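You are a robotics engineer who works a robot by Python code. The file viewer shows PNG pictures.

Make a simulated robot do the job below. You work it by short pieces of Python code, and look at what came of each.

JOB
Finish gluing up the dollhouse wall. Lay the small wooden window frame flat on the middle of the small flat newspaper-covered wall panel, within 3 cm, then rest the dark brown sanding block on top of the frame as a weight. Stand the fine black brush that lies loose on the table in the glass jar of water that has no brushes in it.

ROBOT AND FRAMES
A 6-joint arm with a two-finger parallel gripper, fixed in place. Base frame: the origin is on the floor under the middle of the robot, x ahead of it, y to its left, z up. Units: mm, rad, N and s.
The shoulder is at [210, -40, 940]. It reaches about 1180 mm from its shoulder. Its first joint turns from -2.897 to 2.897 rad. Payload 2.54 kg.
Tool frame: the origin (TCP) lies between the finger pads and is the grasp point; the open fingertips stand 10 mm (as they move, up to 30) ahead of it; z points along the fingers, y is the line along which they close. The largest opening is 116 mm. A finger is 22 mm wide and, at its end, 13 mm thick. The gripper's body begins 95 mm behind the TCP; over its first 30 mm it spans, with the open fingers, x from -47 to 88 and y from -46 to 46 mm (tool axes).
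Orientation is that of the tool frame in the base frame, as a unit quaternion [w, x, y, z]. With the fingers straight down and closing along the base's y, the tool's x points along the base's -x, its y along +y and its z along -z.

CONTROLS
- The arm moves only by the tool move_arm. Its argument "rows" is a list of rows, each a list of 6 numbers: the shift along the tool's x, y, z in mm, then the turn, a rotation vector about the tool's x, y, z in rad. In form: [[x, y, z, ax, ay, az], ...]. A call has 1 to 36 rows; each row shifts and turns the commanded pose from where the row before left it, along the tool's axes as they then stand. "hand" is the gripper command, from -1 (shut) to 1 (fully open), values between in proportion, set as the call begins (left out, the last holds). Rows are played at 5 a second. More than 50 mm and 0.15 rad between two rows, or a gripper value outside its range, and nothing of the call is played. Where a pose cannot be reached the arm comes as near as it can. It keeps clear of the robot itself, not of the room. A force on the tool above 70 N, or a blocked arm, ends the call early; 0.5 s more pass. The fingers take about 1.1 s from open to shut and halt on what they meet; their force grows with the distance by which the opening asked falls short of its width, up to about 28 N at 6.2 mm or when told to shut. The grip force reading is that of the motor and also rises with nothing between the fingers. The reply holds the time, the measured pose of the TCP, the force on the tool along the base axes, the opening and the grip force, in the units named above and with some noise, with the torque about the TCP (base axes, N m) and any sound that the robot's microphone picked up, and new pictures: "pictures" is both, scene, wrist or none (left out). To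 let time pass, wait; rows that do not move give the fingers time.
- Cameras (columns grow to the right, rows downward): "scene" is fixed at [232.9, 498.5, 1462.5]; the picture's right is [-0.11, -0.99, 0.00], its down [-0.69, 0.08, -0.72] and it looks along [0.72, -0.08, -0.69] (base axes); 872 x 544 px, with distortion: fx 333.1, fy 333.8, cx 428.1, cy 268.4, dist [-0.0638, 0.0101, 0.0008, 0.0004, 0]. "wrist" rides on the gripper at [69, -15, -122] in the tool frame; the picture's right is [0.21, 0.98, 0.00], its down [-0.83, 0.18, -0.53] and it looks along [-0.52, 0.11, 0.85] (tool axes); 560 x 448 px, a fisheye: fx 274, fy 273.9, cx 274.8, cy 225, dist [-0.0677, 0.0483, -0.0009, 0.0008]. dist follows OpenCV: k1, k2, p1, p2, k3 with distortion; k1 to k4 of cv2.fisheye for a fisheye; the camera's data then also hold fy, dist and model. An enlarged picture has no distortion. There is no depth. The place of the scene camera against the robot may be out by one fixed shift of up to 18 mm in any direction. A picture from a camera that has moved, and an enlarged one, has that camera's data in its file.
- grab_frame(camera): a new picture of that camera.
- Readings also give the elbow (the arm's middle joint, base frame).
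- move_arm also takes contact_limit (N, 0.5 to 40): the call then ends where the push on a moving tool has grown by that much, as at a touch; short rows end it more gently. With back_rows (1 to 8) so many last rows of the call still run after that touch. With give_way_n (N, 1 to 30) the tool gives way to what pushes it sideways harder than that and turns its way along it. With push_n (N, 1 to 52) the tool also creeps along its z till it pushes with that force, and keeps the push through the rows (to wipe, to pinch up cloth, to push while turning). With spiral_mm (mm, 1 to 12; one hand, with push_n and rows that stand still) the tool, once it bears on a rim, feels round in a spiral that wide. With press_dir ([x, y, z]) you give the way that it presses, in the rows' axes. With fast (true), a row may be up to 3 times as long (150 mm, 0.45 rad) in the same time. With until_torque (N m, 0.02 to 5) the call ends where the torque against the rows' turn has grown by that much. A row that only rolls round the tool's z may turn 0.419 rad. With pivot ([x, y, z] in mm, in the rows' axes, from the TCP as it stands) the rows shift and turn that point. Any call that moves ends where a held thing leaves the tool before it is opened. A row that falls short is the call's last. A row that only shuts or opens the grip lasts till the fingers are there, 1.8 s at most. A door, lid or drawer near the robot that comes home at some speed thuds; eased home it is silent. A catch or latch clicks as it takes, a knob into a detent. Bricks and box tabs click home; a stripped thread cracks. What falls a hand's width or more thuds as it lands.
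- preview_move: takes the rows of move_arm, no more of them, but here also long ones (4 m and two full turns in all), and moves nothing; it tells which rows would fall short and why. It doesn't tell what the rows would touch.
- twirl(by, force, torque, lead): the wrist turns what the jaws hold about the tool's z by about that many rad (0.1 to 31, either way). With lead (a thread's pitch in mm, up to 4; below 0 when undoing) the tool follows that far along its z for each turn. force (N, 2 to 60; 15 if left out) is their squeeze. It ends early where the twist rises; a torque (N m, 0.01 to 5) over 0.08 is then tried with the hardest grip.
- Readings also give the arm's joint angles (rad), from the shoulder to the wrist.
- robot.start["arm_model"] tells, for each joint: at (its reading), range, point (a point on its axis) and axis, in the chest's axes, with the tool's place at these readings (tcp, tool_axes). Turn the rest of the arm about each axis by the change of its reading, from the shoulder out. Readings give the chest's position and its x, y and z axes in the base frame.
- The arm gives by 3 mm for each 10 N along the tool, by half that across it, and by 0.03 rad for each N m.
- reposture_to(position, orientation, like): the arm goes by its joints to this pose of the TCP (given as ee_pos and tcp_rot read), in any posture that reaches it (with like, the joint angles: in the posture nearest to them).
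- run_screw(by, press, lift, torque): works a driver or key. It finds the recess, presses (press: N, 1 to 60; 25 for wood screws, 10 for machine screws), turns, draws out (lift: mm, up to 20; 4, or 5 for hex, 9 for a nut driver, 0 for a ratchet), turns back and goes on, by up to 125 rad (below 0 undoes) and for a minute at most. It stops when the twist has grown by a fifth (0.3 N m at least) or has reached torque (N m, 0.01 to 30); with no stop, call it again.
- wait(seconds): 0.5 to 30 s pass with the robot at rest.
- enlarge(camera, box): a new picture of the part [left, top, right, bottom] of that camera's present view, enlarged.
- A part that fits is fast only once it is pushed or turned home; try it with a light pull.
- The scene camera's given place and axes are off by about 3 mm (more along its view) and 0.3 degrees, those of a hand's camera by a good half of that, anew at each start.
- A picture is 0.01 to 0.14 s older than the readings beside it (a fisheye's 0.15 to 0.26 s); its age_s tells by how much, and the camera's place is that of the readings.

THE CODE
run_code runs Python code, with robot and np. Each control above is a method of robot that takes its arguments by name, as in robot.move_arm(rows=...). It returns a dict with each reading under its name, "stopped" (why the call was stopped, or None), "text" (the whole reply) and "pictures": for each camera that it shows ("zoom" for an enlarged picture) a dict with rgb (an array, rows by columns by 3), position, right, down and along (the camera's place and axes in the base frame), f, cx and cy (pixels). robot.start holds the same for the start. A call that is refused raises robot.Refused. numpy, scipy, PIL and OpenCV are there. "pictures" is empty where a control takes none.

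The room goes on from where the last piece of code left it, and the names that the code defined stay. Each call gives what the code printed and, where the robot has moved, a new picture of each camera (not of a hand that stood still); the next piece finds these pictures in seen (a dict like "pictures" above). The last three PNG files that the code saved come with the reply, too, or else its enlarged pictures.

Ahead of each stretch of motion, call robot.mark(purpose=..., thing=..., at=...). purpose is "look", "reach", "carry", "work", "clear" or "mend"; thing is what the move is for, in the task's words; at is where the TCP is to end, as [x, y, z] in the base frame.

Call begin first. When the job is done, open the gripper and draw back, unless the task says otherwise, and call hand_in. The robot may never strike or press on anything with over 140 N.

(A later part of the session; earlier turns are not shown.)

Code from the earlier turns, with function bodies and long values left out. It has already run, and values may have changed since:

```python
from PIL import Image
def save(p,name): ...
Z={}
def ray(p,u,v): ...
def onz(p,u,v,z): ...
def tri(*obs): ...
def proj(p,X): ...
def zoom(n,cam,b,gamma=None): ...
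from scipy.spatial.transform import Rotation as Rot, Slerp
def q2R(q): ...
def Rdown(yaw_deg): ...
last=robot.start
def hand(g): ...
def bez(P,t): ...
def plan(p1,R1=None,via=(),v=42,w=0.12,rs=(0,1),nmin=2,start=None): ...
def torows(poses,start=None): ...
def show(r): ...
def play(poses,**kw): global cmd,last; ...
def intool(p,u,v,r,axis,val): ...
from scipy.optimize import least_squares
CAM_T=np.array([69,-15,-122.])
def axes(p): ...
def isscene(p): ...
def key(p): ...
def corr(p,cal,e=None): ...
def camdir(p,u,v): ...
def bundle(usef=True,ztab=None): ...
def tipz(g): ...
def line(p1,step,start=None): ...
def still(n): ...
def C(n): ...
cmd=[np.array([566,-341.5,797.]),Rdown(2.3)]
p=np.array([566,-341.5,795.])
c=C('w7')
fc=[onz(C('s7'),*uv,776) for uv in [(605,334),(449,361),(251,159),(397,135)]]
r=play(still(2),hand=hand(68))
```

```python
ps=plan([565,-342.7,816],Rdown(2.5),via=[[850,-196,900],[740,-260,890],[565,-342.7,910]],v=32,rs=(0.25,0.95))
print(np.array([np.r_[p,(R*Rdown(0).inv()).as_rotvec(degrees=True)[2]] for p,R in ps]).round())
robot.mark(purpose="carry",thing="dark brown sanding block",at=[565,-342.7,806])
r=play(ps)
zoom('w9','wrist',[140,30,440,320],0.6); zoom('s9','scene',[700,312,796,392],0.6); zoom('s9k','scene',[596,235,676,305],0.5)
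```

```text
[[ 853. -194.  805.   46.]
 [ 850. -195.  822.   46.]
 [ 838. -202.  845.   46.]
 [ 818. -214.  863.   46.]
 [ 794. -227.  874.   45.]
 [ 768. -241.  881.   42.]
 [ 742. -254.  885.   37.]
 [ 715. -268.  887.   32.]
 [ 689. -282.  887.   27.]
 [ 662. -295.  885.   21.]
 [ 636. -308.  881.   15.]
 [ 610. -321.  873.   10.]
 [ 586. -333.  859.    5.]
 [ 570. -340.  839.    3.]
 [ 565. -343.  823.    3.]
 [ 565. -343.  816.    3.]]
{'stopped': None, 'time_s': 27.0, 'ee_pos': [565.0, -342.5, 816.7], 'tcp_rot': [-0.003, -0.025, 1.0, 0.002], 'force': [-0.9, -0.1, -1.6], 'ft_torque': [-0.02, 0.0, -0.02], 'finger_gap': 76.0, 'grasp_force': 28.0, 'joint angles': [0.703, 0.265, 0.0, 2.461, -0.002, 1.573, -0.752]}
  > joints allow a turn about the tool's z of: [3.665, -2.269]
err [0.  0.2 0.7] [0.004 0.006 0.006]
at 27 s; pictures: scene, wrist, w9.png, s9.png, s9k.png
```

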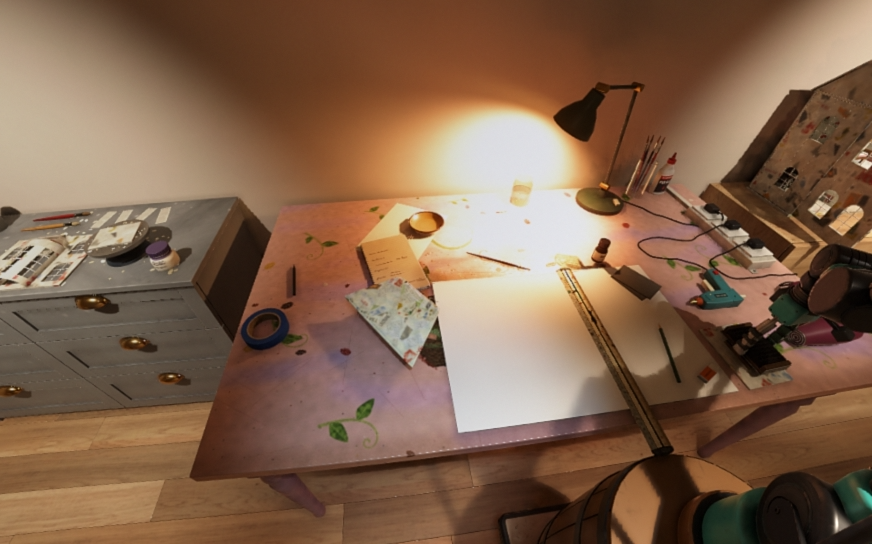

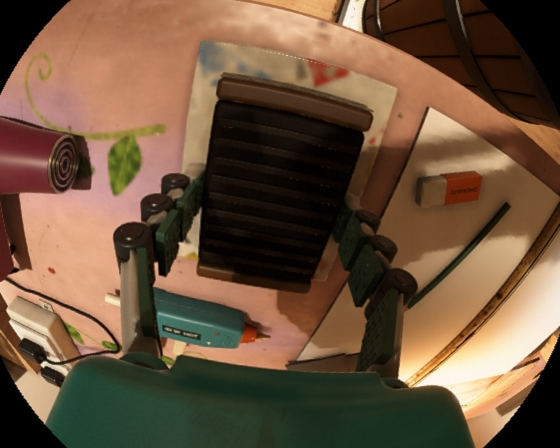

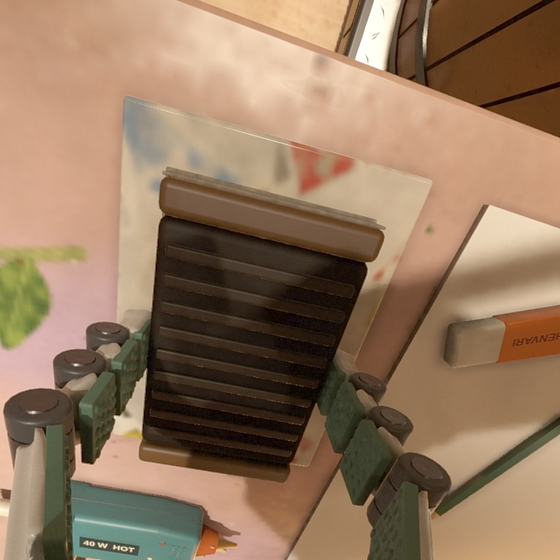

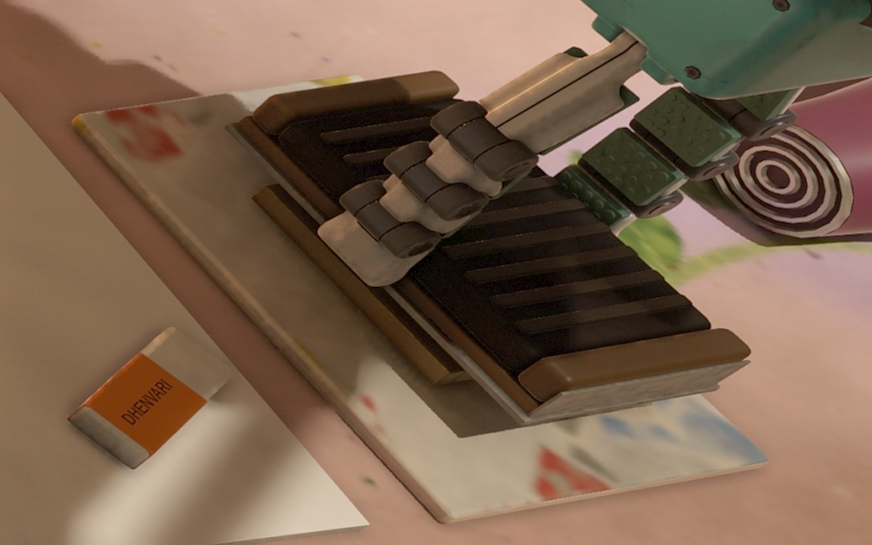

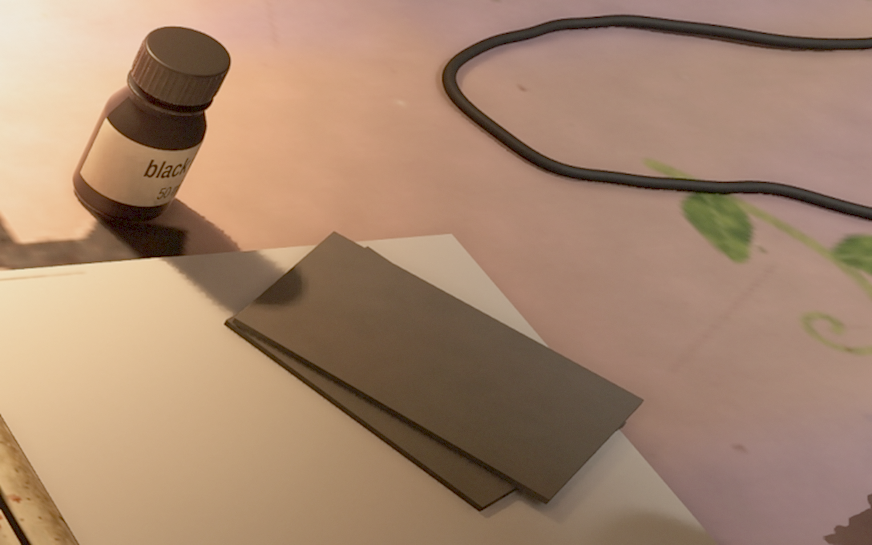

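```python
r=play(line([565.5,-342.5,800],2),contact_limit=4)
zoom('s10','scene',[700,312,796,392],0.6)
```

```text
{'stopped': "stopped in row 8: the force on the tool changed by as much as was asked; the commanded pose now lies on the row's line, as far along as the tool got", 'time_s': 29.2, 'ee_pos': [566.2, -340.5, 803.7], 'tcp_rot': [-0.003, -0.025, 1.0, 0.002], 'force': [0.5, -0.1, -0.6], 'ft_torque': [0.0, -0.01, -0.02], 'finger_gap': 76.0, 'grasp_force': 27.6, 'joint angles': [0.7, 0.291, 0.0, 2.498, -0.002, 1.573, -0.749]}
  > joints allow a turn about the tool's z of: [3.665, -2.269]
  > stopped in row 8: the force on the tool changed by as much as was asked; the commanded pose now lies on the row's line, as far along as the tool got
cmd reset
err [0.7 2.  3.7] [0.004 0.006 0.006]
at 29 s; pictures: scene, wrist, s10.png
```

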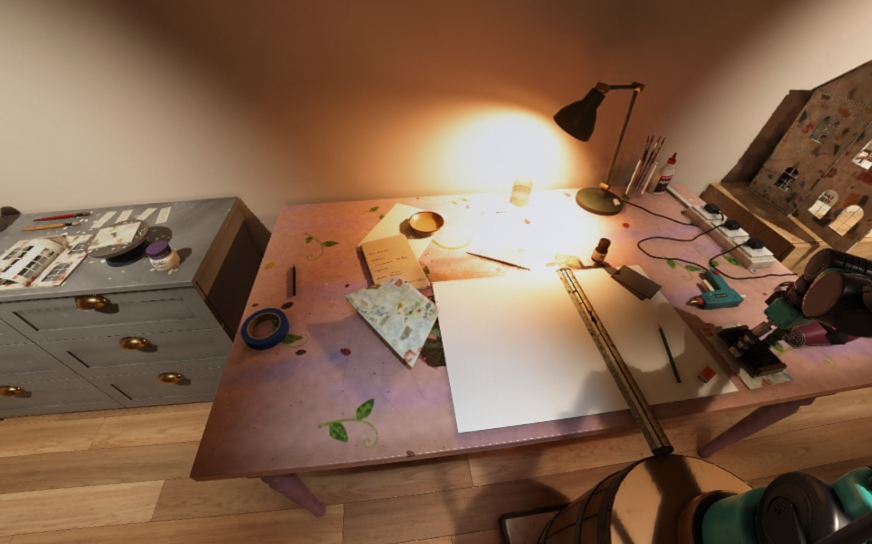

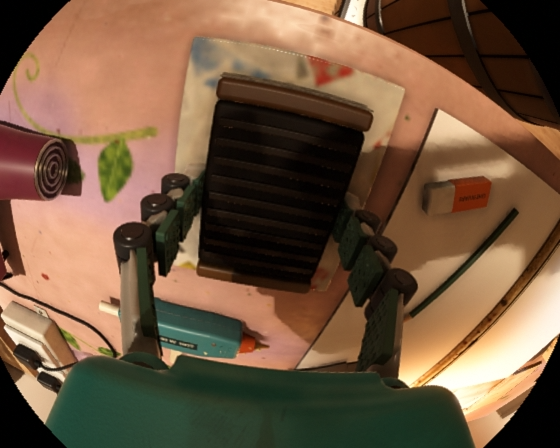

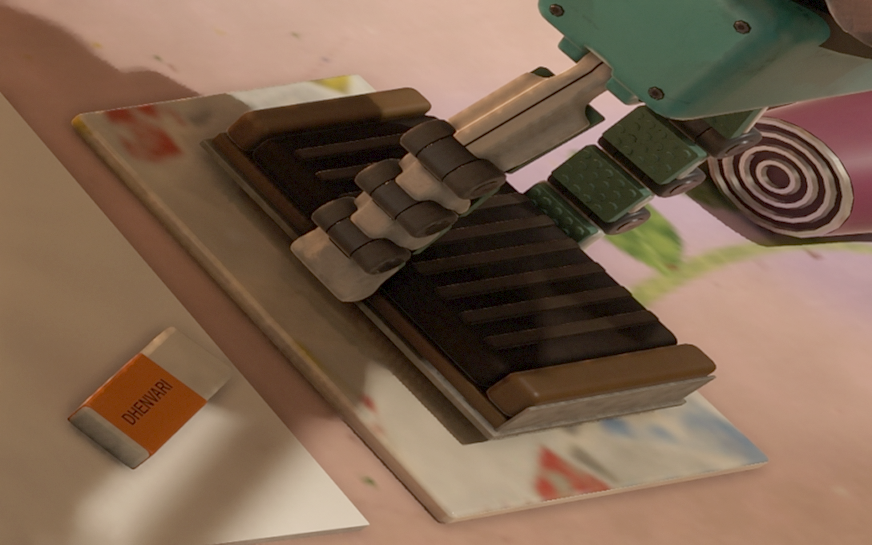

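```python
c=C('f')
def circ(P):
    P=np.array(P)[:,:2]; s=least_squares(lambda x:np.linalg.norm(P-x[:2],axis=1)-x[2],np.r_[P.mean(0)+[10,0],30]); return s.x.round(1),s.fun.round(1)
print('base',circ([onz(c,*uv,762) for uv in [(293,405),(305,430),(340,452),(385,463),(430,463),(470,453),(497,432)]]))
print('base w',circ([onz(C('wj'),*uv,762) for uv in [(175,268),(195,245),(225,234),(258,233),(295,240),(325,260),(339,287)]]))
rim=[(355,135),(372,110),(430,98),(490,108),(535,132),(552,160),(535,185),(480,196),(420,187),(375,165)]
for z in (850,860,870,880): print(z,circ([onz(c,*uv,z) for uv in rim]))
print('table back',onz(c,0,314,760),onz(c,871,262,760))
print('lamp switch',tri((C('b'),811,201),(C('wlamp'),286,210)),'joint',tri((C('b'),767,142),(C('wlamp'),307,280)))
e=C('e')
for n,uv in dict(elbow=(580,97),headj=(466,104),rimL=(309,201),rimR=(415,272),shadeL=(350,165)).items():
    o,d=ray(e,*uv); print(n,[(o+d*(x-o[0])/d[0]).round() for x in (1100,1150,1200,1250,1300)])
zoom('sl','scene',[540,70,660,150],0.5); zoom('sl2','scene',[570,160,640,220],0.5)
g=robot.grab_frame(camera='scene')['pictures']['scene']; Image.fromarray((255*(g['rgb']/255.)**0.6).astype(np.uint8)).save('full.png')
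```

```text
base (array([1284.9,   15.7,   36.5]), array([-0.9,  0.6,  0.9,  0.1, -0.8, -0.6,  0.8]))
base w (array([1283.6,   15.1,   36.4]), array([-0.1, -0.2,  0.3, -0.1,  0.4, -0.8,  0.4]))
850 (array([1312.1,    2.9,   33.8]), array([-0.2,  0.9,  0.9, -0.5, -1.3, -0.1,  1.2,  0.7, -0.5, -1.1]))
860 (array([1294.4,   10.9,   33.2]), array([-0.2,  0.9,  0.8, -0.5, -1.2, -0.1,  1.2,  0.7, -0.5, -1.1]))
870 (array([1276.7,   18.9,   32.6]), array([-0.2,  0.9,  0.8, -0.5, -1.2, -0.1,  1.2,  0.7, -0.5, -1.1]))
880 (array([1259.1,   26.9,   32.1]), array([-0.2,  0.9,  0.8, -0.5, -1.2, -0.1,  1.1,  0.7, -0.5, -1.1]))
table back [1366.424  140.471  760.   ] [1366.999 -199.006  760.   ]
lamp switch (array([1204.5, -332.8,  796.8]), [0.5, 0.5]) joint (array([1253.4, -299. ,  834.7]), [0.2, 0.2])
elbow [array([1100., -164., 1225.]), array([1150., -201., 1211.]), array([1200., -239., 1198.]), array([1250., -277., 1184.]), array([1300., -315., 1171.])]
headj [array([1100.,  -63., 1222.]), array([1150.,  -95., 1208.]), array([1200., -127., 1195.]), array([1250., -159., 1181.]), array([1300., -191., 1167.])]
rimL [array([1100.,   53., 1148.]), array([1150.,   28., 1130.]), array([1200.,    2., 1112.]), array([1250.,  -23., 1095.]), array([1300.,  -48., 1077.])]
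rimR [array([1100.,  -70., 1080.]), array([1150., -102., 1058.]), array([1200., -134., 1036.]), array([1250., -167., 1014.]), array([1300., -199.,  993.])]
shadeL [array([1100.,   24., 1177.]), array([1150.,   -3., 1161.]), array([1200.,  -30., 1145.]), array([1250.,  -57., 1128.]), array([1300.,  -84., 1112.])]
at 29 s; pictures: sl.png, sl2.png, full.png
```

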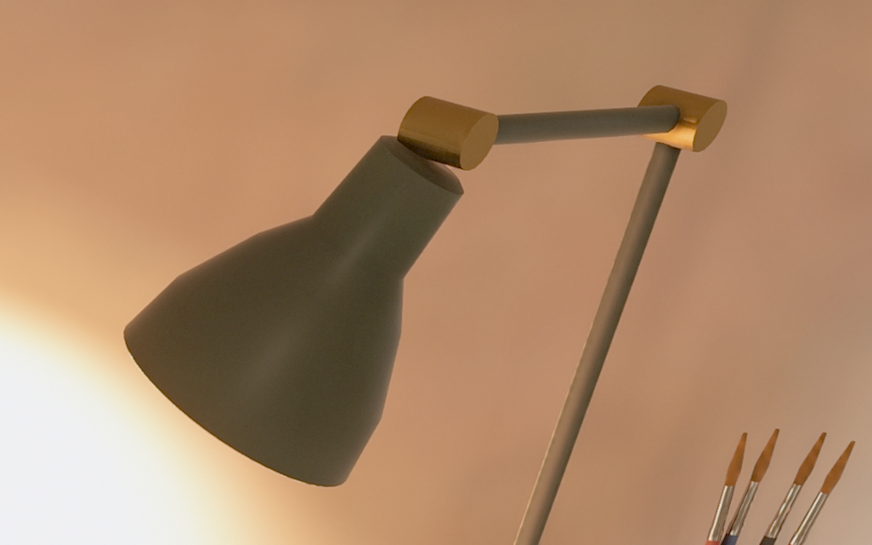

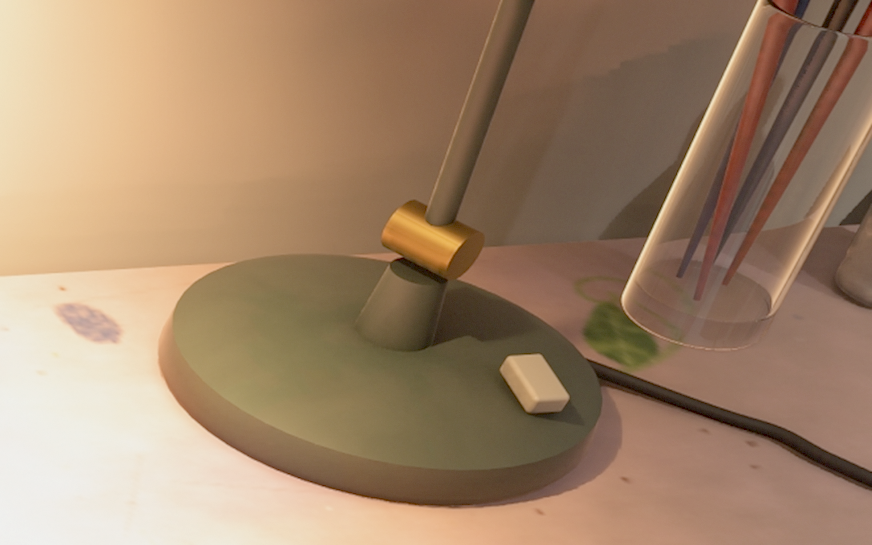

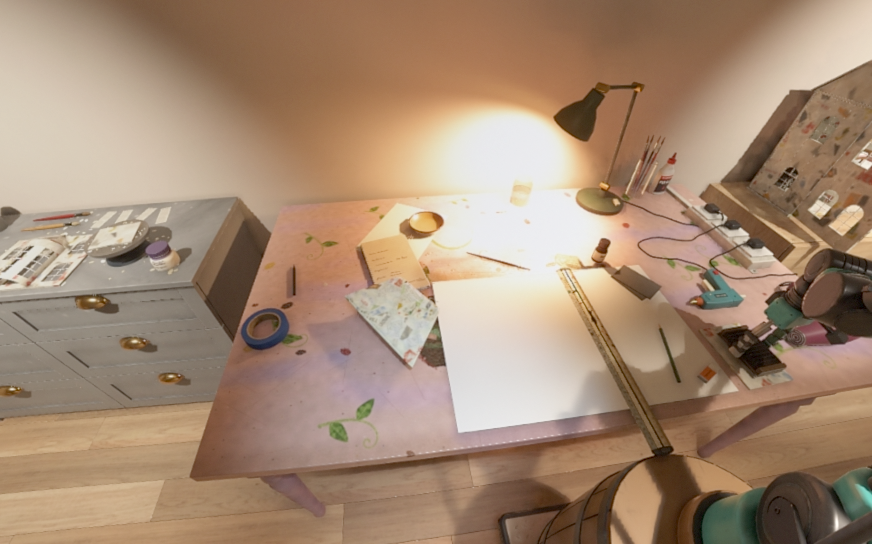

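```python
c=C('sl2'); a=onz(c,398,224,834.7); b=onz(c,466,256,834.7); print(a,b,np.degrees(np.arctan2(*(a-b)[[1,0]])))
print('lamp base',circ([onz(c,*uv,762) for uv in [(159,360),(190,420),(270,468),(380,500),(480,503),(570,472),(602,420)]]))
c=C('sl')
for uv1,uv2,z in [((654,106),(711,126),1190),((414,121),(479,142),1205)]:
    a=onz(c,*uv1,z); b=onz(c,*uv2,z); print(a,b,np.linalg.norm(a-b),np.degrees(np.arctan2(*(a-b)[[1,0]])))
for ang in (20,25,30,35):
    n=np.array([np.cos(np.radians(ang)),np.sin(np.radians(ang)),0]); P0=np.array([1253.4,-299,834.7]); out=[]
    for uv in [(683,117),(447,132),(232,408)]:
        o,d=ray(c,*uv); t=((P0-o)@n)/(d@n); out.append((o+d*t).round())
    print(ang,out,'rim dia',t*np.linalg.norm(ray(c,124,333)[1]-ray(c,340,484)[1]))
SH=np.array([210.6,-40.8,939.5])
def ik(p,R,prev=None):
    M=R.as_matrix(); w=np.array(p)-245*M[:,2]-SH; yaw=np.arctan2(w[1],w[0]); rr=np.hypot(w[0],w[1])-100; D=np.hypot(rr,w[2])
    if D>839.7: return None,None
    base=np.arctan2(rr,w[2]); q2=base-np.arccos((445**2+D*D-394.8**2)/(2*445*D)); q4=base+np.arccos((394.8**2+D*D-445**2)/(2*394.8*D))
    Rz=Rot.from_euler('z',yaw); L=(Rz.inv()*R).as_matrix(); z=L[:,2]
    q6=np.arccos(z[0]); q5=np.arctan2(z[1],-z[2])
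    B=Rot.from_euler('x',q5)*Rot.from_euler('y',q6-np.pi/2)*Rdown(0); q7=(B.inv()*Rot.from_matrix(L)).as_rotvec()[2]
    er=Rz.apply([1,0,0]); el=SH+445*(er*np.sin(q2)+[0,0,np.cos(q2)])
    return np.array([-yaw,q2,q4,q5,q6,q7]),[el,w+SH-100*er,w+SH]
print(ik(last['ee_pos'],q2R(last['tcp_rot'])),last['joint angles'],last['elbow'])
```

```text
[1269.688 -291.734  834.7  ] [1241.178 -307.066  834.7  ] 28.269088331925307
lamp base (array([1256.3, -300.7,   91.9]), array([-2.2,  1.6,  1.2,  0.7, -1.3, -2.5,  2.5]))
[1251.444 -259.613 1190.   ] [1216.864 -266.658 1190.   ] 35.290543722007115 11.514592748858895
[1182.847  -97.665 1205.   ] [1149.361 -109.782 1205.   ] 35.61033264211942 19.891835961174547
20 [array([1243., -271., 1187.]), array([1187., -118., 1199.]), array([1159.,  -39., 1092.])] rim dia 122.78342106884864
25 [array([1239., -267., 1188.]), array([1161., -101., 1206.]), array([1122.,  -18., 1106.])] rim dia 117.93877385344375
30 [array([1232., -262., 1190.]), array([1126.,  -79., 1216.]), array([1076.,    8., 1125.])] rim dia 111.72031533432201
35 [array([1223., -255., 1193.]), array([1077.,  -47., 1229.]), array([1013.,   45., 1150.])] rim dia 103.29804578574381
(array([ 0.7  ,  0.298,  2.5  , -0.001,  1.578, -0.75 ]), [array([ 310.406, -124.828, 1364.944]), array([ 491.195, -277.038, 1048.694]), array([ 567.694, -341.443, 1048.694])]) [0.7, 0.291, 0.0, 2.498, -0.002, 1.573, -0.749] [306.7, -120.2, 1362.2]
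at 29 s; pictures: none, as the robot has not moved
```

```python
sp=onz(C('s9k'),285,286,769.5); cap=np.array([943,-132,835.]); d=(cap-sp)/np.linalg.norm(cap-sp); print(sp,[ (sp+d*(z-sp[2])/d[2]).round() for z in (1050,1080,1110,1140)])
c=C('sl'); LAMP=[]
for xr in (1040,1080,1120,1160,1200,1230):
    o,d=ray(c,232,408); t=(xr-o[0])/d[0]
    for uv,rp in [((250,385),132),((290,330),120),((350,250),65),((420,165),50),((447,132),50)]:
        o,d=ray(c,*uv); LAMP.append((o+d*t,t*np.linalg.norm(d-ray(c,uv[0]+rp*.82,uv[1]+rp*.57)[1]),xr))
def clear(p,R,lamp=None):
    q,J=ik(p,R); best=(1e9,)
    if q is None: return (-999,'reach')
    for cc,rr,xr in (lamp or LAMP):
        l=R.inv().apply(cc-p)
        for nm,lo,hi in [('fing',[-18,-45,-95],[18,45,30]),('body',[-55,-55,-200],[105,55,-95]),('brush',[-75,-5,20],[140,5,30])]:
            dd=np.linalg.norm(l-np.clip(l,lo,hi))-rr; best=min(best,(round(dd),nm,xr))
        for nm,j in (('w6',J[2]),('w5',J[1])): best=min(best,(round(np.linalg.norm(cc-j)-rr-80),nm,xr))
    return best
JAR=np.array([1284.5,15.5,865.5]); G=138
def jarR(yaw,lean,pitch=0):
    B=Rot.from_matrix(np.array([[0,0,-1.],[0,1,0],[1,0,0]]).T)
    return Rot.from_euler('z',yaw,degrees=True)*Rot.from_euler('y',pitch,degrees=True)*Rot.from_euler('x',-lean,degrees=True)*B
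def tcp_for(tip,R): return np.array(tip)-R.apply([G,0,25])
for yaw in (-20,-25,-30,-35):
  for lean in (15,22,30,38):
    R=jarR(yaw,lean); p=tcp_for(JAR-R.apply([20,0,0]),R); print(yaw,lean,p.round(),ik(p,R)[0],clear(p,R))
print(ik([984,218,790],Rdown(60.5))[0],clear(np.array([984,218,850]),Rdown(60.5)))
```

```text
[ 874.384 -163.224  769.5  ] [array([1168.,  -30., 1050.]), array([1200.,  -15., 1080.]), array([1231.,   -1., 1110.]), array([1263.,   13., 1140.])]
-20 15 [1275.   62. 1018.] [-0.221  1.052  1.939 -1.571  0.57   1.309] (41, 'body', 1120)
-20 22 [1281.   80. 1012.] [-0.238  1.086  1.919 -1.571  0.587  1.187] (62, 'w6', 1040)
-20 30 [1288.   98. 1002.] [-0.257  1.129  1.899 -1.571  0.606  1.047] (79, 'w5', 1040)
-20 38 [1294.  115.  990.] [-0.274  1.176  1.882 -1.571  0.623  0.908] (96, 'w5', 1040)
-25 15 [1279.   63. 1018.] [-0.24   1.1    1.889 -1.571  0.677  1.309] (52, 'body', 1120)
-25 22 [1287.   80. 1012.] [-0.257  1.142  1.86  -1.571  0.693  1.187] (71, 'w5', 1040)
-25 30 [1295.   98. 1002.] [-0.274  1.196  1.828 -1.571  0.71   1.047] (86, 'w5', 1040)
-25 38 [1303.  114.  990.] [-0.289  1.255  1.795 -1.571  0.725  0.908] (102, 'w5', 1040)
-30 15 [1283.   63. 1018.] [-0.258  1.159  1.825 -1.571  0.781  1.309] (55, 'fing', 1230)
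-30 22 [1292.   79. 1012.] [-0.272  1.214  1.783 -1.571  0.796  1.187] (74, 'fing', 1230)
-30 30 [1302.   96. 1002.] [-0.287  1.287  1.728 -1.571  0.811  1.047] (93, 'w5', 1040)
-30 38 [1311.  112.  990.] [-0.301  1.381  1.655 -1.571  0.824  0.908] (110, 'w5', 1040)
-35 15 [1287.   63. 1018.] [-0.272  1.238  1.741 -1.571  0.883  1.309] (54, 'fing', 1230)
-35 22 [1298.   78. 1012.] [-0.285  1.319  1.668 -1.571  0.896  1.187] (74, 'fing', 1230)
-35 30 [1309.   95. 1002.] None (-999, 'reach')
-35 38 [1320.  110.  990.] None (-999, 'reach')
[-0.323  0.936  2.011  0.     1.571 -0.733] (76, 'w6', 1040)
at 29 s; pictures: none, as the robot has not moved
```

```python
cmd=[np.array([565.5,-342.5,804.3]),Rdown(2.5)]
ps=plan([982,215.5,850],Rdown(60.5),via=[[565.5,-342.5,930],[590,-270,920],[800,130,900],[975,212,900]],v=42,rs=(0.2,0.95))
print(np.array([np.r_[p,clear(p,R)[0]] for p,R in ps]).round()); print(robot.preview_move(rows=torows(ps))['text'])
robot.mark(purpose="clear",thing="dark brown sanding block",at=[565.5,-342.5,804])
r=play(still(2),hand=hand(98))
if r['finger_gap']>92:
    robot.mark(purpose="reach",thing="fine black brush",at=[982,215.5,790])
    r=play(ps)
    zoom('w11','wrist',[170,30,420,290],0.8); zoom('s11','scene',[700,312,796,392],0.6)
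```

```text
[[ 566. -342.  814.  473.]
 [ 567. -339.  838.  468.]
 [ 574. -322.  870.  449.]
 [ 591. -289.  889.  416.]
 [ 610. -253.  899.  379.]
 [ 630. -217.  904.  343.]
 [ 651. -181.  906.  307.]
 [ 673. -145.  907.  272.]
 [ 696. -110.  907.  237.]
 [ 719.  -75.  907.  204.]
 [ 743.  -40.  905.  172.]
 [ 767.   -6.  904.  142.]
 [ 793.   27.  902.  115.]
 [ 819.   60.  899.   92.]
 [ 846.   92.  896.   74.]
 [ 874.  123.  893.   61.]
 [ 903.  152.  888.   56.]
 [ 933.  180.  881.   58.]
 [ 962.  203.  871.   65.]
 [ 978.  214.  859.   71.]
 [ 982.  216.  850.   74.]]
every row is in reach
{'stopped': None, 'time_s': 30.2, 'ee_pos': [566.1, -341.5, 803.5], 'tcp_rot': [-0.003, -0.025, 1.0, 0.002], 'force': [0.1, 0.3, 0.4], 'ft_torque': [0.03, 0.02, -0.01], 'finger_gap': 98.5, 'grasp_force': 0.1, 'joint angles': [0.702, 0.295, 0.0, 2.498, 0.0, 1.574, -0.75]}
  > mean force: [-0.09, 0.13, -0.21]
  > joints allow a turn about the tool's z of: [3.665, -2.269]
err [ 0.6  1.  -0.8] [0.004 0.006 0.006]
{'stopped': None, 'time_s': 35.6, 'ee_pos': [981.4, 216.4, 850.6], 'tcp_rot': [0.0, -0.504, 0.864, 0.0], 'force': [-1.0, 0.1, 0.2], 'ft_torque': [0.03, -0.01, -0.01], 'finger_gap': 98.5, 'grasp_force': 0.2, 'joint angles': [-0.321, 0.867, 0.0, 1.909, 0.0, 1.569, -0.735]}
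  > joints allow a turn about the tool's z of: [3.665, -2.269]
err [-0.6  0.9  0.6] [0. 0. 0.]
at 36 s; pictures: scene, wrist, w11.png, s11.png
```

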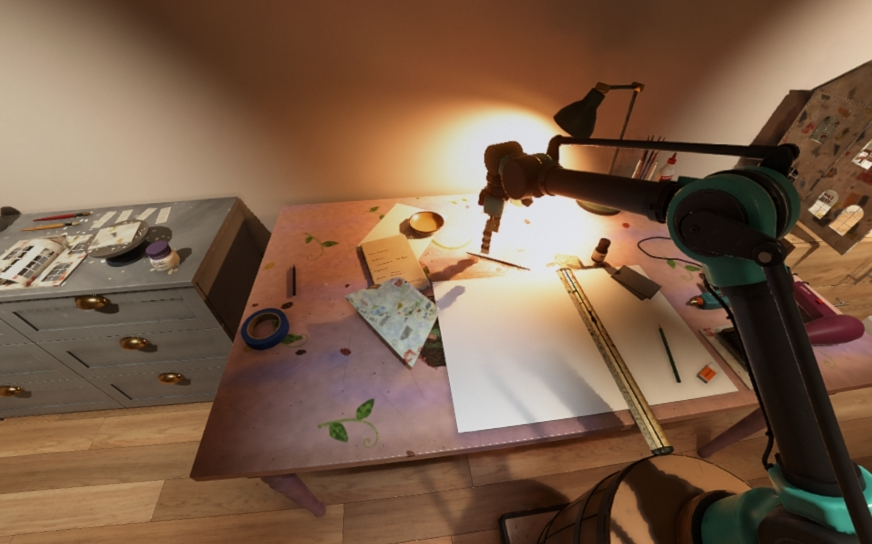

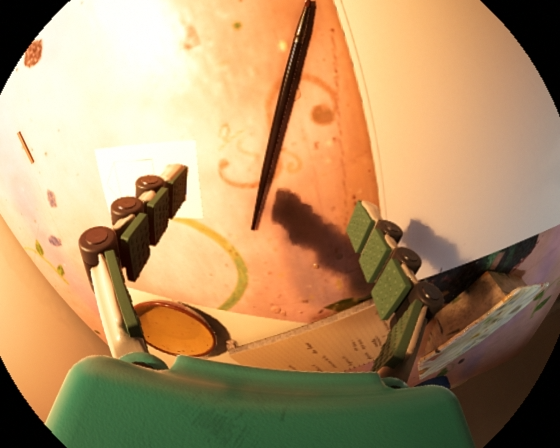

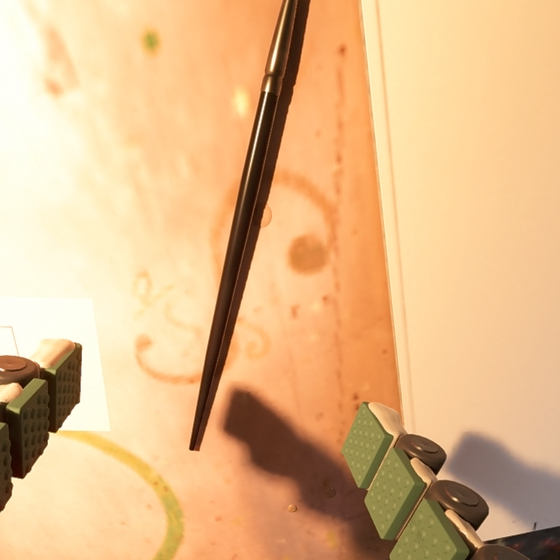

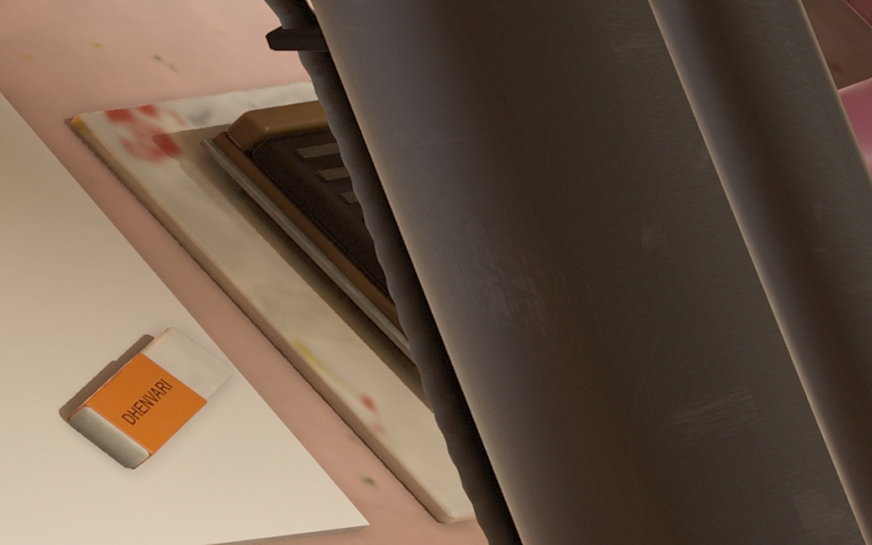

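```python
c=C('w11')
for uv in [(192,450),(269,92),(210,356),(235,243)]: print(onz(c,*uv,764))
print(tri((c,192,450),(C('sb'),72,177),(C('wb2'),458,386)),tri((c,269,92),(C('sb'),662,333)),tri((c,151,40),(C('sb'),716,245),(C('wb2'),53,241)),tri((c,94,299),(C('sb'),385,120),(C('wb2'),212,375)))
print('board edge',onz(c,381,250,765),onz(c,398,400,765))
zoom('w11b','wrist',[240,100,310,200],0.8); zoom('w11c','wrist',[275,0,335,70],0.8); zoom('s11b','scene',[440,130,600,280],0.6)
```

```text
[1017.774  273.699  764.   ]
[935.584 129.245 764.   ]
[989.866 222.42  764.   ]
[962.763 175.679 764.   ]
(array([1018.2,  275.6,  762.2]), [0.7, 0.4, 1.0]) (array([936.1, 130.4, 764.2]), [1.2, 1.2]) (array([972.7, 103.4, 760.5]), [1.7, 0.7, 1.1]) (array([1035.2,  180.6,  760. ]), [0.7, 0.3, 0.4])
board edge [901.404 197.439 765.   ] [900.914 275.43  765.   ]
at 36 s; pictures: w11b.png, w11c.png, s11b.png
```

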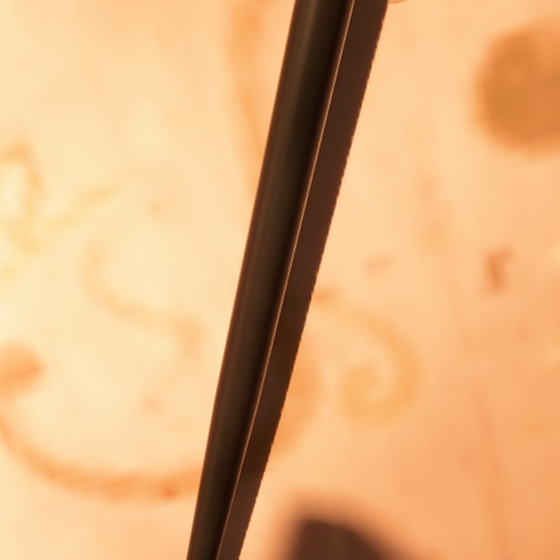

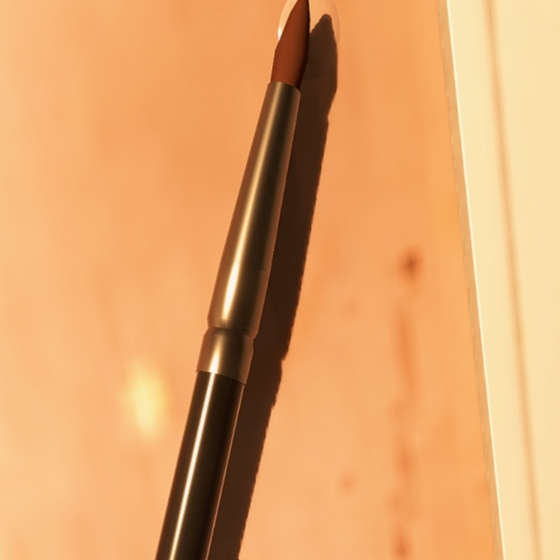

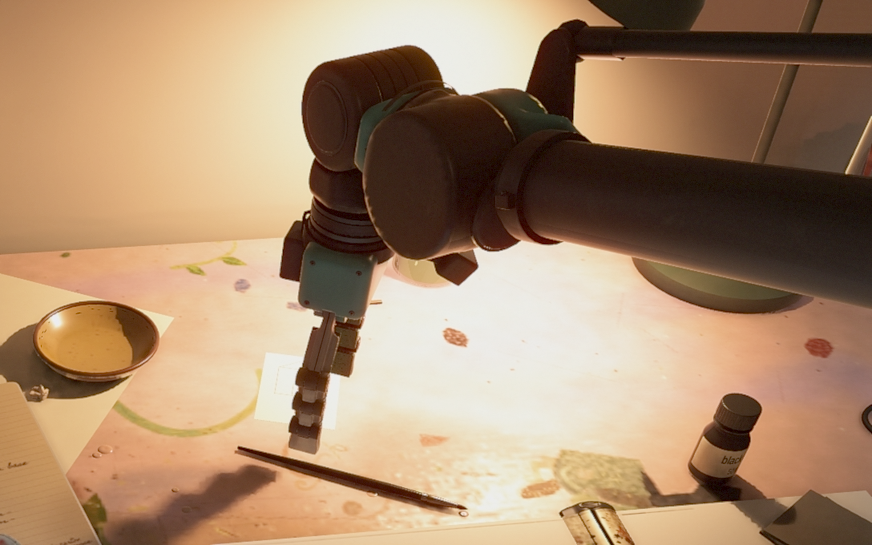

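```python
c=C('w11b')
for a,b in [((295,2),(350,14)),((262,168),(312,179)),((222,370),(263,379)),((190,545),(220,551))]:
    A=onz(c,*a,764);B=onz(c,*b,764); print(((A+B)/2).round(1),np.linalg.norm(A-B).round(1))
print('tip',onz(C('w11c'),303,0,765))
c=C('w11'); R=q2R(last['tcp_rot']); p=np.array(last['ee_pos']); rays=[(sp,cap)]
for uv,s in [((228,408),-1),((452,450),1)]: rays.append((onz(c,*uv,760 if s<0 else 765),p+R.apply([0,s*54,17])))
A=np.zeros((3,3));b=np.zeros(3)
for o,e in rays:
    d=(e-o)/np.linalg.norm(e-o); M=np.eye(3)-np.outer(d,d); A+=M; b+=M@o
Lp=np.linalg.solve(A,b); print('light',Lp,proj(C('sl'),Lp))
G=132
st=[np.array([983,211,790.]),Rdown(60.3)]
Rj=jarR(-23,24); pj=tcp_for(JAR-Rj.apply([30,0,0]),Rj)
ps=plan(pj,Rj,via=[[983,211,930],[1080,220,1020],[1210,150,1035]],v=30,w=0.11,rs=(0.08,0.92),start=st)
for p,R in ps: print(p.round(),(p+R.apply([G,0,25])).round(),ik(p,R)[0].round(2),clear(p,R))
```

```text
[959.2 170.9 764. ] 7.7
[970.2 190.3 764. ] 7.5
[985.7 217.2 764. ] 6.6
[1001.2  244.2  764. ] 5.2
tip [916.534  96.452 765.   ]
light [1157.891  -24.351 1068.115] [187.998 460.865]
[983. 211. 797.] [918.  96. 772.] [-0.32  0.92  2.01  0.    1.57 -0.74] (90, 'w6', 1040)
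[984. 211. 814.] [919.  96. 789.] [-0.31  0.91  1.97  0.    1.57 -0.74] (82, 'w6', 1040)
[988. 211. 840.] [922.  97. 815.] [-0.31  0.89  1.92 -0.    1.57 -0.74] (72, 'w6', 1040)
[996. 211. 868.] [929.  98. 841.] [-0.31  0.86  1.87 -0.01  1.54 -0.72] (64, 'w6', 1040)
[1007.  210.  895.] [939. 100. 862.] [-0.31  0.83  1.83 -0.03  1.46 -0.68] (56, 'body', 1040)
[1020.  209.  917.] [950. 102. 875.] [-0.31  0.79  1.82 -0.05  1.37 -0.63] (56, 'body', 1040)
[1032.  207.  933.] [961. 104. 884.] [-0.32  0.75  1.82 -0.09  1.28 -0.57] (62, 'body', 1040)
[1044.  205.  947.] [974. 106. 889.] [-0.32  0.72  1.83 -0.13  1.19 -0.51] (68, 'body', 1040)
[1056.  202.  958.] [987. 107. 893.] [-0.32  0.7   1.84 -0.18  1.1  -0.43] (73, 'body', 1040)
[1068.  199.  968.] [1001.  109.  895.] [-0.33  0.69  1.86 -0.24  1.02 -0.35] (76, 'body', 1040)
[1080.  196.  977.] [1016.  109.  896.] [-0.33  0.68  1.88 -0.31  0.94 -0.26] (79, 'body', 1040)
[1092.  192.  985.] [1033.  109.  897.] [-0.34  0.68  1.9  -0.39  0.87 -0.16] (80, 'body', 1040)
[1105.  188.  992.] [1050.  109.  898.] [-0.34  0.68  1.93 -0.49  0.81 -0.04] (82, 'body', 1040)
[1118.  183.  998.] [1069.  108.  898.] [-0.35  0.69  1.95 -0.61  0.75  0.09] (83, 'body', 1040)
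[1132.  178. 1004.] [1089.  106.  899.] [-0.35  0.71  1.97 -0.74  0.71  0.24] (84, 'body', 1040)
[1146.  172. 1009.] [1110.  103.  899.] [-0.35  0.74  1.99 -0.89  0.68  0.4 ] (86, 'body', 1040)
[1162.  165. 1013.] [1133.   98.  900.] [-0.35  0.78  2.   -1.04  0.67  0.57] (87, 'body', 1040)
[1179.  156. 1017.] [1158.   92.  900.] [-0.34  0.83  2.01 -1.19  0.67  0.74] (89, 'body', 1040)
[1199.  146. 1020.] [1186.   84.  901.] [-0.34  0.89  2.01 -1.34  0.68  0.9 ] (91, 'body', 1040)
[1223.  132. 1021.] [1219.   72.  901.] [-0.32  0.96  1.99 -1.48  0.69  1.05] (92, 'body', 1080)
[1248.  116. 1020.] [1249.   56.  900.] [-0.3   1.03  1.95 -1.56  0.7   1.14] (90, 'body', 1120)
[1269.  100. 1018.] [1271.   41.  897.] [-0.28  1.08  1.91 -1.57  0.68  1.15] (83, 'w5', 1040)
[1282.   90. 1015.] [1284.   31.  894.] [-0.26  1.12  1.88 -1.57  0.66  1.15] (74, 'w5', 1040)
[1287.   86. 1013.] [1289.   27.  893.] [-0.26  1.13  1.87 -1.57  0.66  1.15] (70, 'w5', 1040)
at 36 s; pictures: none, as the robot has not moved
```

```python
robot.mark(purpose="reach",thing="fine black brush",at=[982.3,211.5,789])
r=play(plan([982.3,211.2,798],Rdown(60.3),v=14),hand=hand(22))
r=play(line([982.3,211.2,783],2.2),contact_limit=3)
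zoom('w12','wrist',[210,140,340,270],0.7); zoom('s12','scene',[460,225,536,280],0.7)
print(Z['w12']['position']-q2R(last['tcp_rot']).apply(CAM_T))
```

```text
{'stopped': None, 'time_s': 37.3, 'ee_pos': [981.7, 212.7, 798.4], 'tcp_rot': [-0.002, -0.504, 0.864, 0.0], 'force': [0.0, -0.1, 0.4], 'ft_torque': [0.01, -0.02, 0.0], 'finger_gap': 21.8, 'grasp_force': 0.0, 'joint angles': [-0.314, 0.918, 0.0, 2.004, 0.0, 1.573, -0.74]}
  > joints allow a turn about the tool's z of: [3.665, -2.269]
err [-0.6  1.5  0.4] [-0.002  0.003  0.004]
{'stopped': "stopped in row 6: the force on the tool changed by as much as was asked; the commanded pose now lies on the row's line, as far along as the tool got", 'time_s': 39.0, 'ee_pos': [982.9, 212.9, 790.5], 'tcp_rot': [-0.002, -0.503, 0.864, -0.001], 'force': [0.7, 0.2, -0.1], 'ft_torque': [-0.02, 0.01, -0.05], 'finger_gap': 21.8, 'grasp_force': 0.3, 'joint angles': [-0.316, 0.929, 0.0, 2.016, 0.0, 1.573, -0.738]}
  > joints allow a turn about the tool's z of: [3.665, -2.269]
  > stopped in row 6: the force on the tool changed by as much as was asked; the commanded pose now lies on the row's line, as far along as the tool got
cmd reset
err [0.6 1.7 7.5] [-0.004  0.002  0.002]
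[982.224 210.452 788.397]
at 39 s; pictures: scene, wrist, w12.png, s12.png
```

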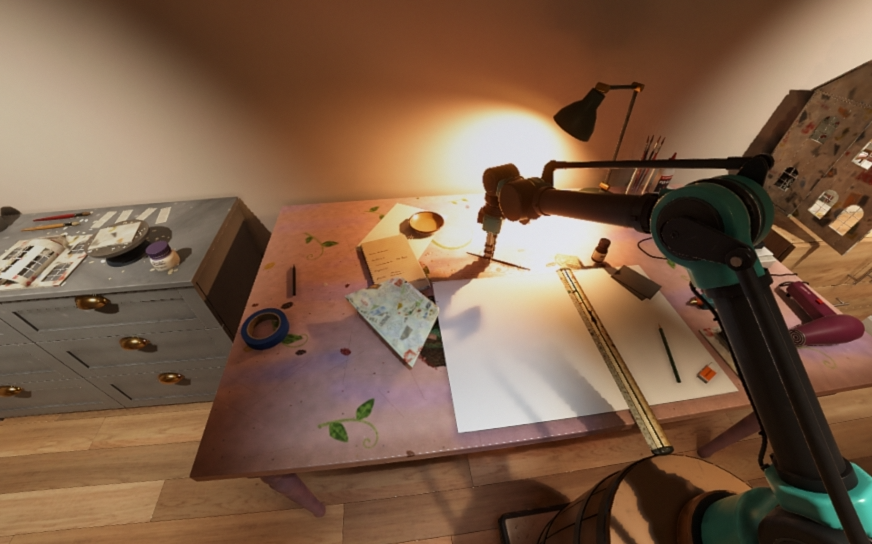

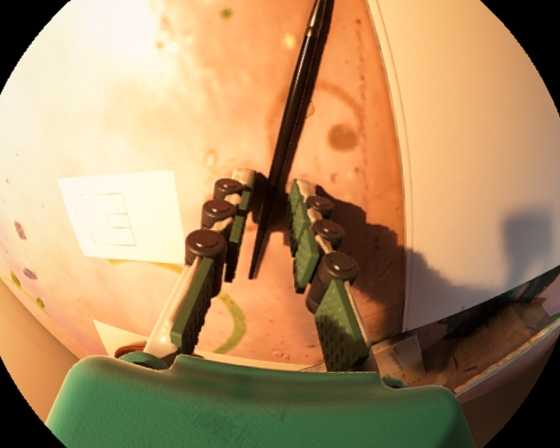

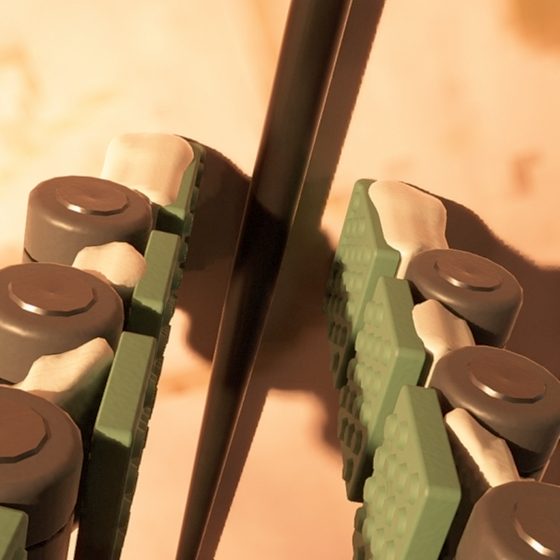

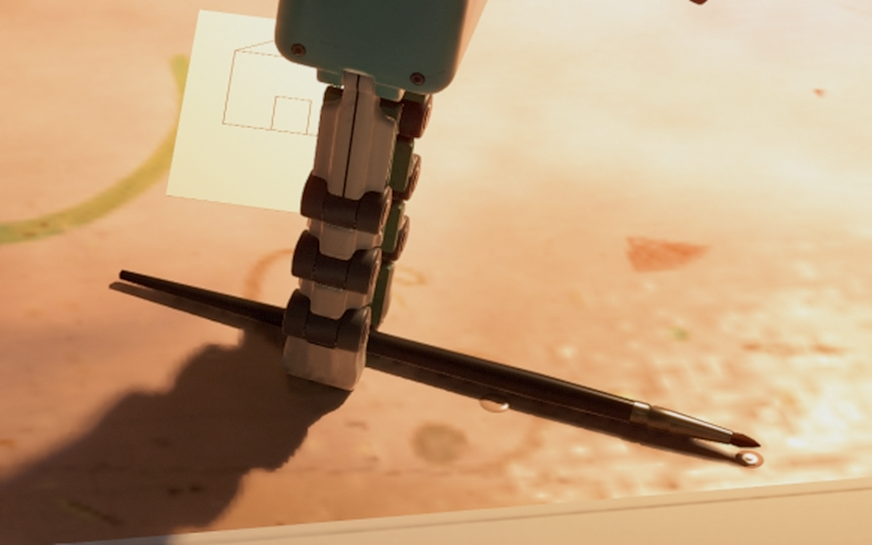

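```python
cmd=[np.array([982.3,211.2,789.3]),Rdown(60.3)]
r=play(still(2),hand=-1)
zoom('w13','wrist',[210,140,340,270],0.7); zoom('s13','scene',[460,225,536,280],0.7)
```

```text
{'stopped': None, 'time_s': 40.0, 'ee_pos': [982.7, 212.4, 790.5], 'tcp_rot': [-0.002, -0.503, 0.864, -0.001], 'force': [-0.5, 0.1, 0.8], 'ft_torque': [0.02, -0.02, -0.01], 'finger_gap': 7.4, 'grasp_force': 28.0, 'joint angles': [-0.316, 0.929, 0.0, 2.016, 0.0, 1.574, -0.74]}
  > mean force: [0.15, 0.15, 0.31]
  > joints allow a turn about the tool's z of: [3.665, -2.269]
err [0.4 1.2 1.2] [-0.004  0.002  0.002]
at 40 s; pictures: scene, wrist, w13.png, s13.png
```

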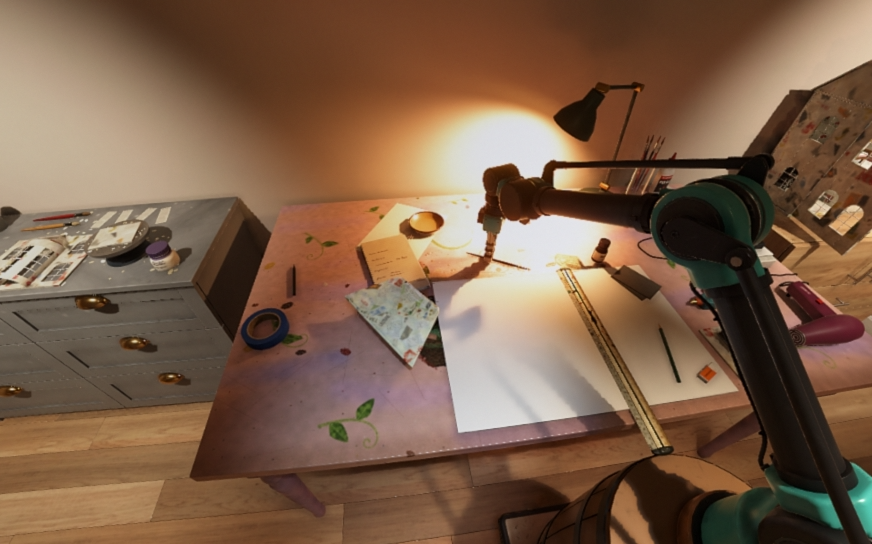

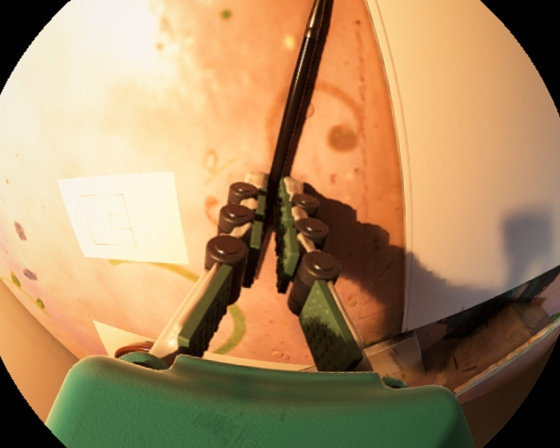

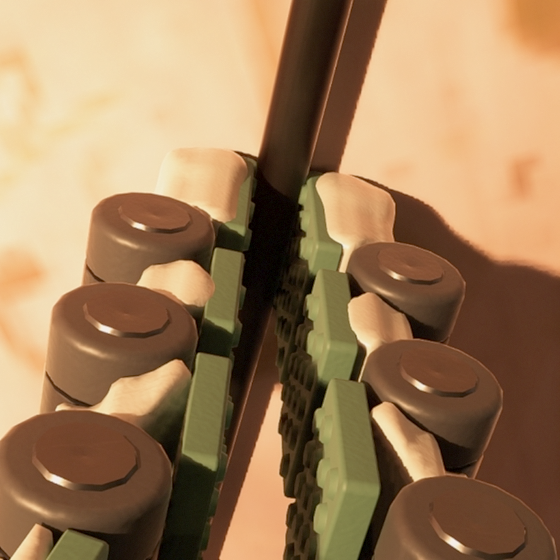

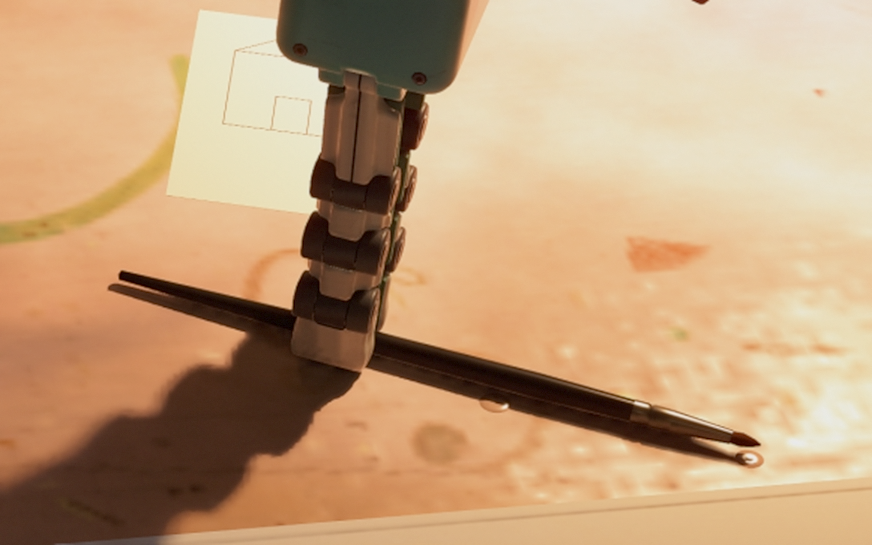

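```python
ps=plan(pj,Rj,via=[[982.3,211.2,930],[1080,220,1020],[1210,150,1035]],v=30,w=0.11,rs=(0.08,0.92))
pv=robot.preview_move(rows=torows(ps))['text']; print(pv)
if 'every row is in reach' in pv:
    robot.mark(purpose="carry",thing="fine black brush",at=[1267,42,891])
    r=play(ps)
    zoom('w14','wrist',[200,0,400,200],0.9); zoom('s14','scene',[470,100,580,215],0.8)
```

```text
every row is in reach
{'stopped': None, 'time_s': 45.6, 'ee_pos': [1286.7, 88.1, 1014.0], 'tcp_rot': [0.648, -0.01, 0.707, -0.283], 'force': [-0.2, -0.1, 0.5], 'ft_torque': [0.02, 0.01, 0.01], 'finger_gap': 7.4, 'grasp_force': 27.9, 'joint angles': [-0.255, 1.124, 0.0, 1.868, -1.571, 0.651, 1.147]}
  > joints allow a turn about the tool's z of: [1.745, -4.014]
err [-0.533  2.178  0.506] [-0.006  0.003  0.004]
at 46 s; pictures: scene, wrist, w14.png, s14.png
```

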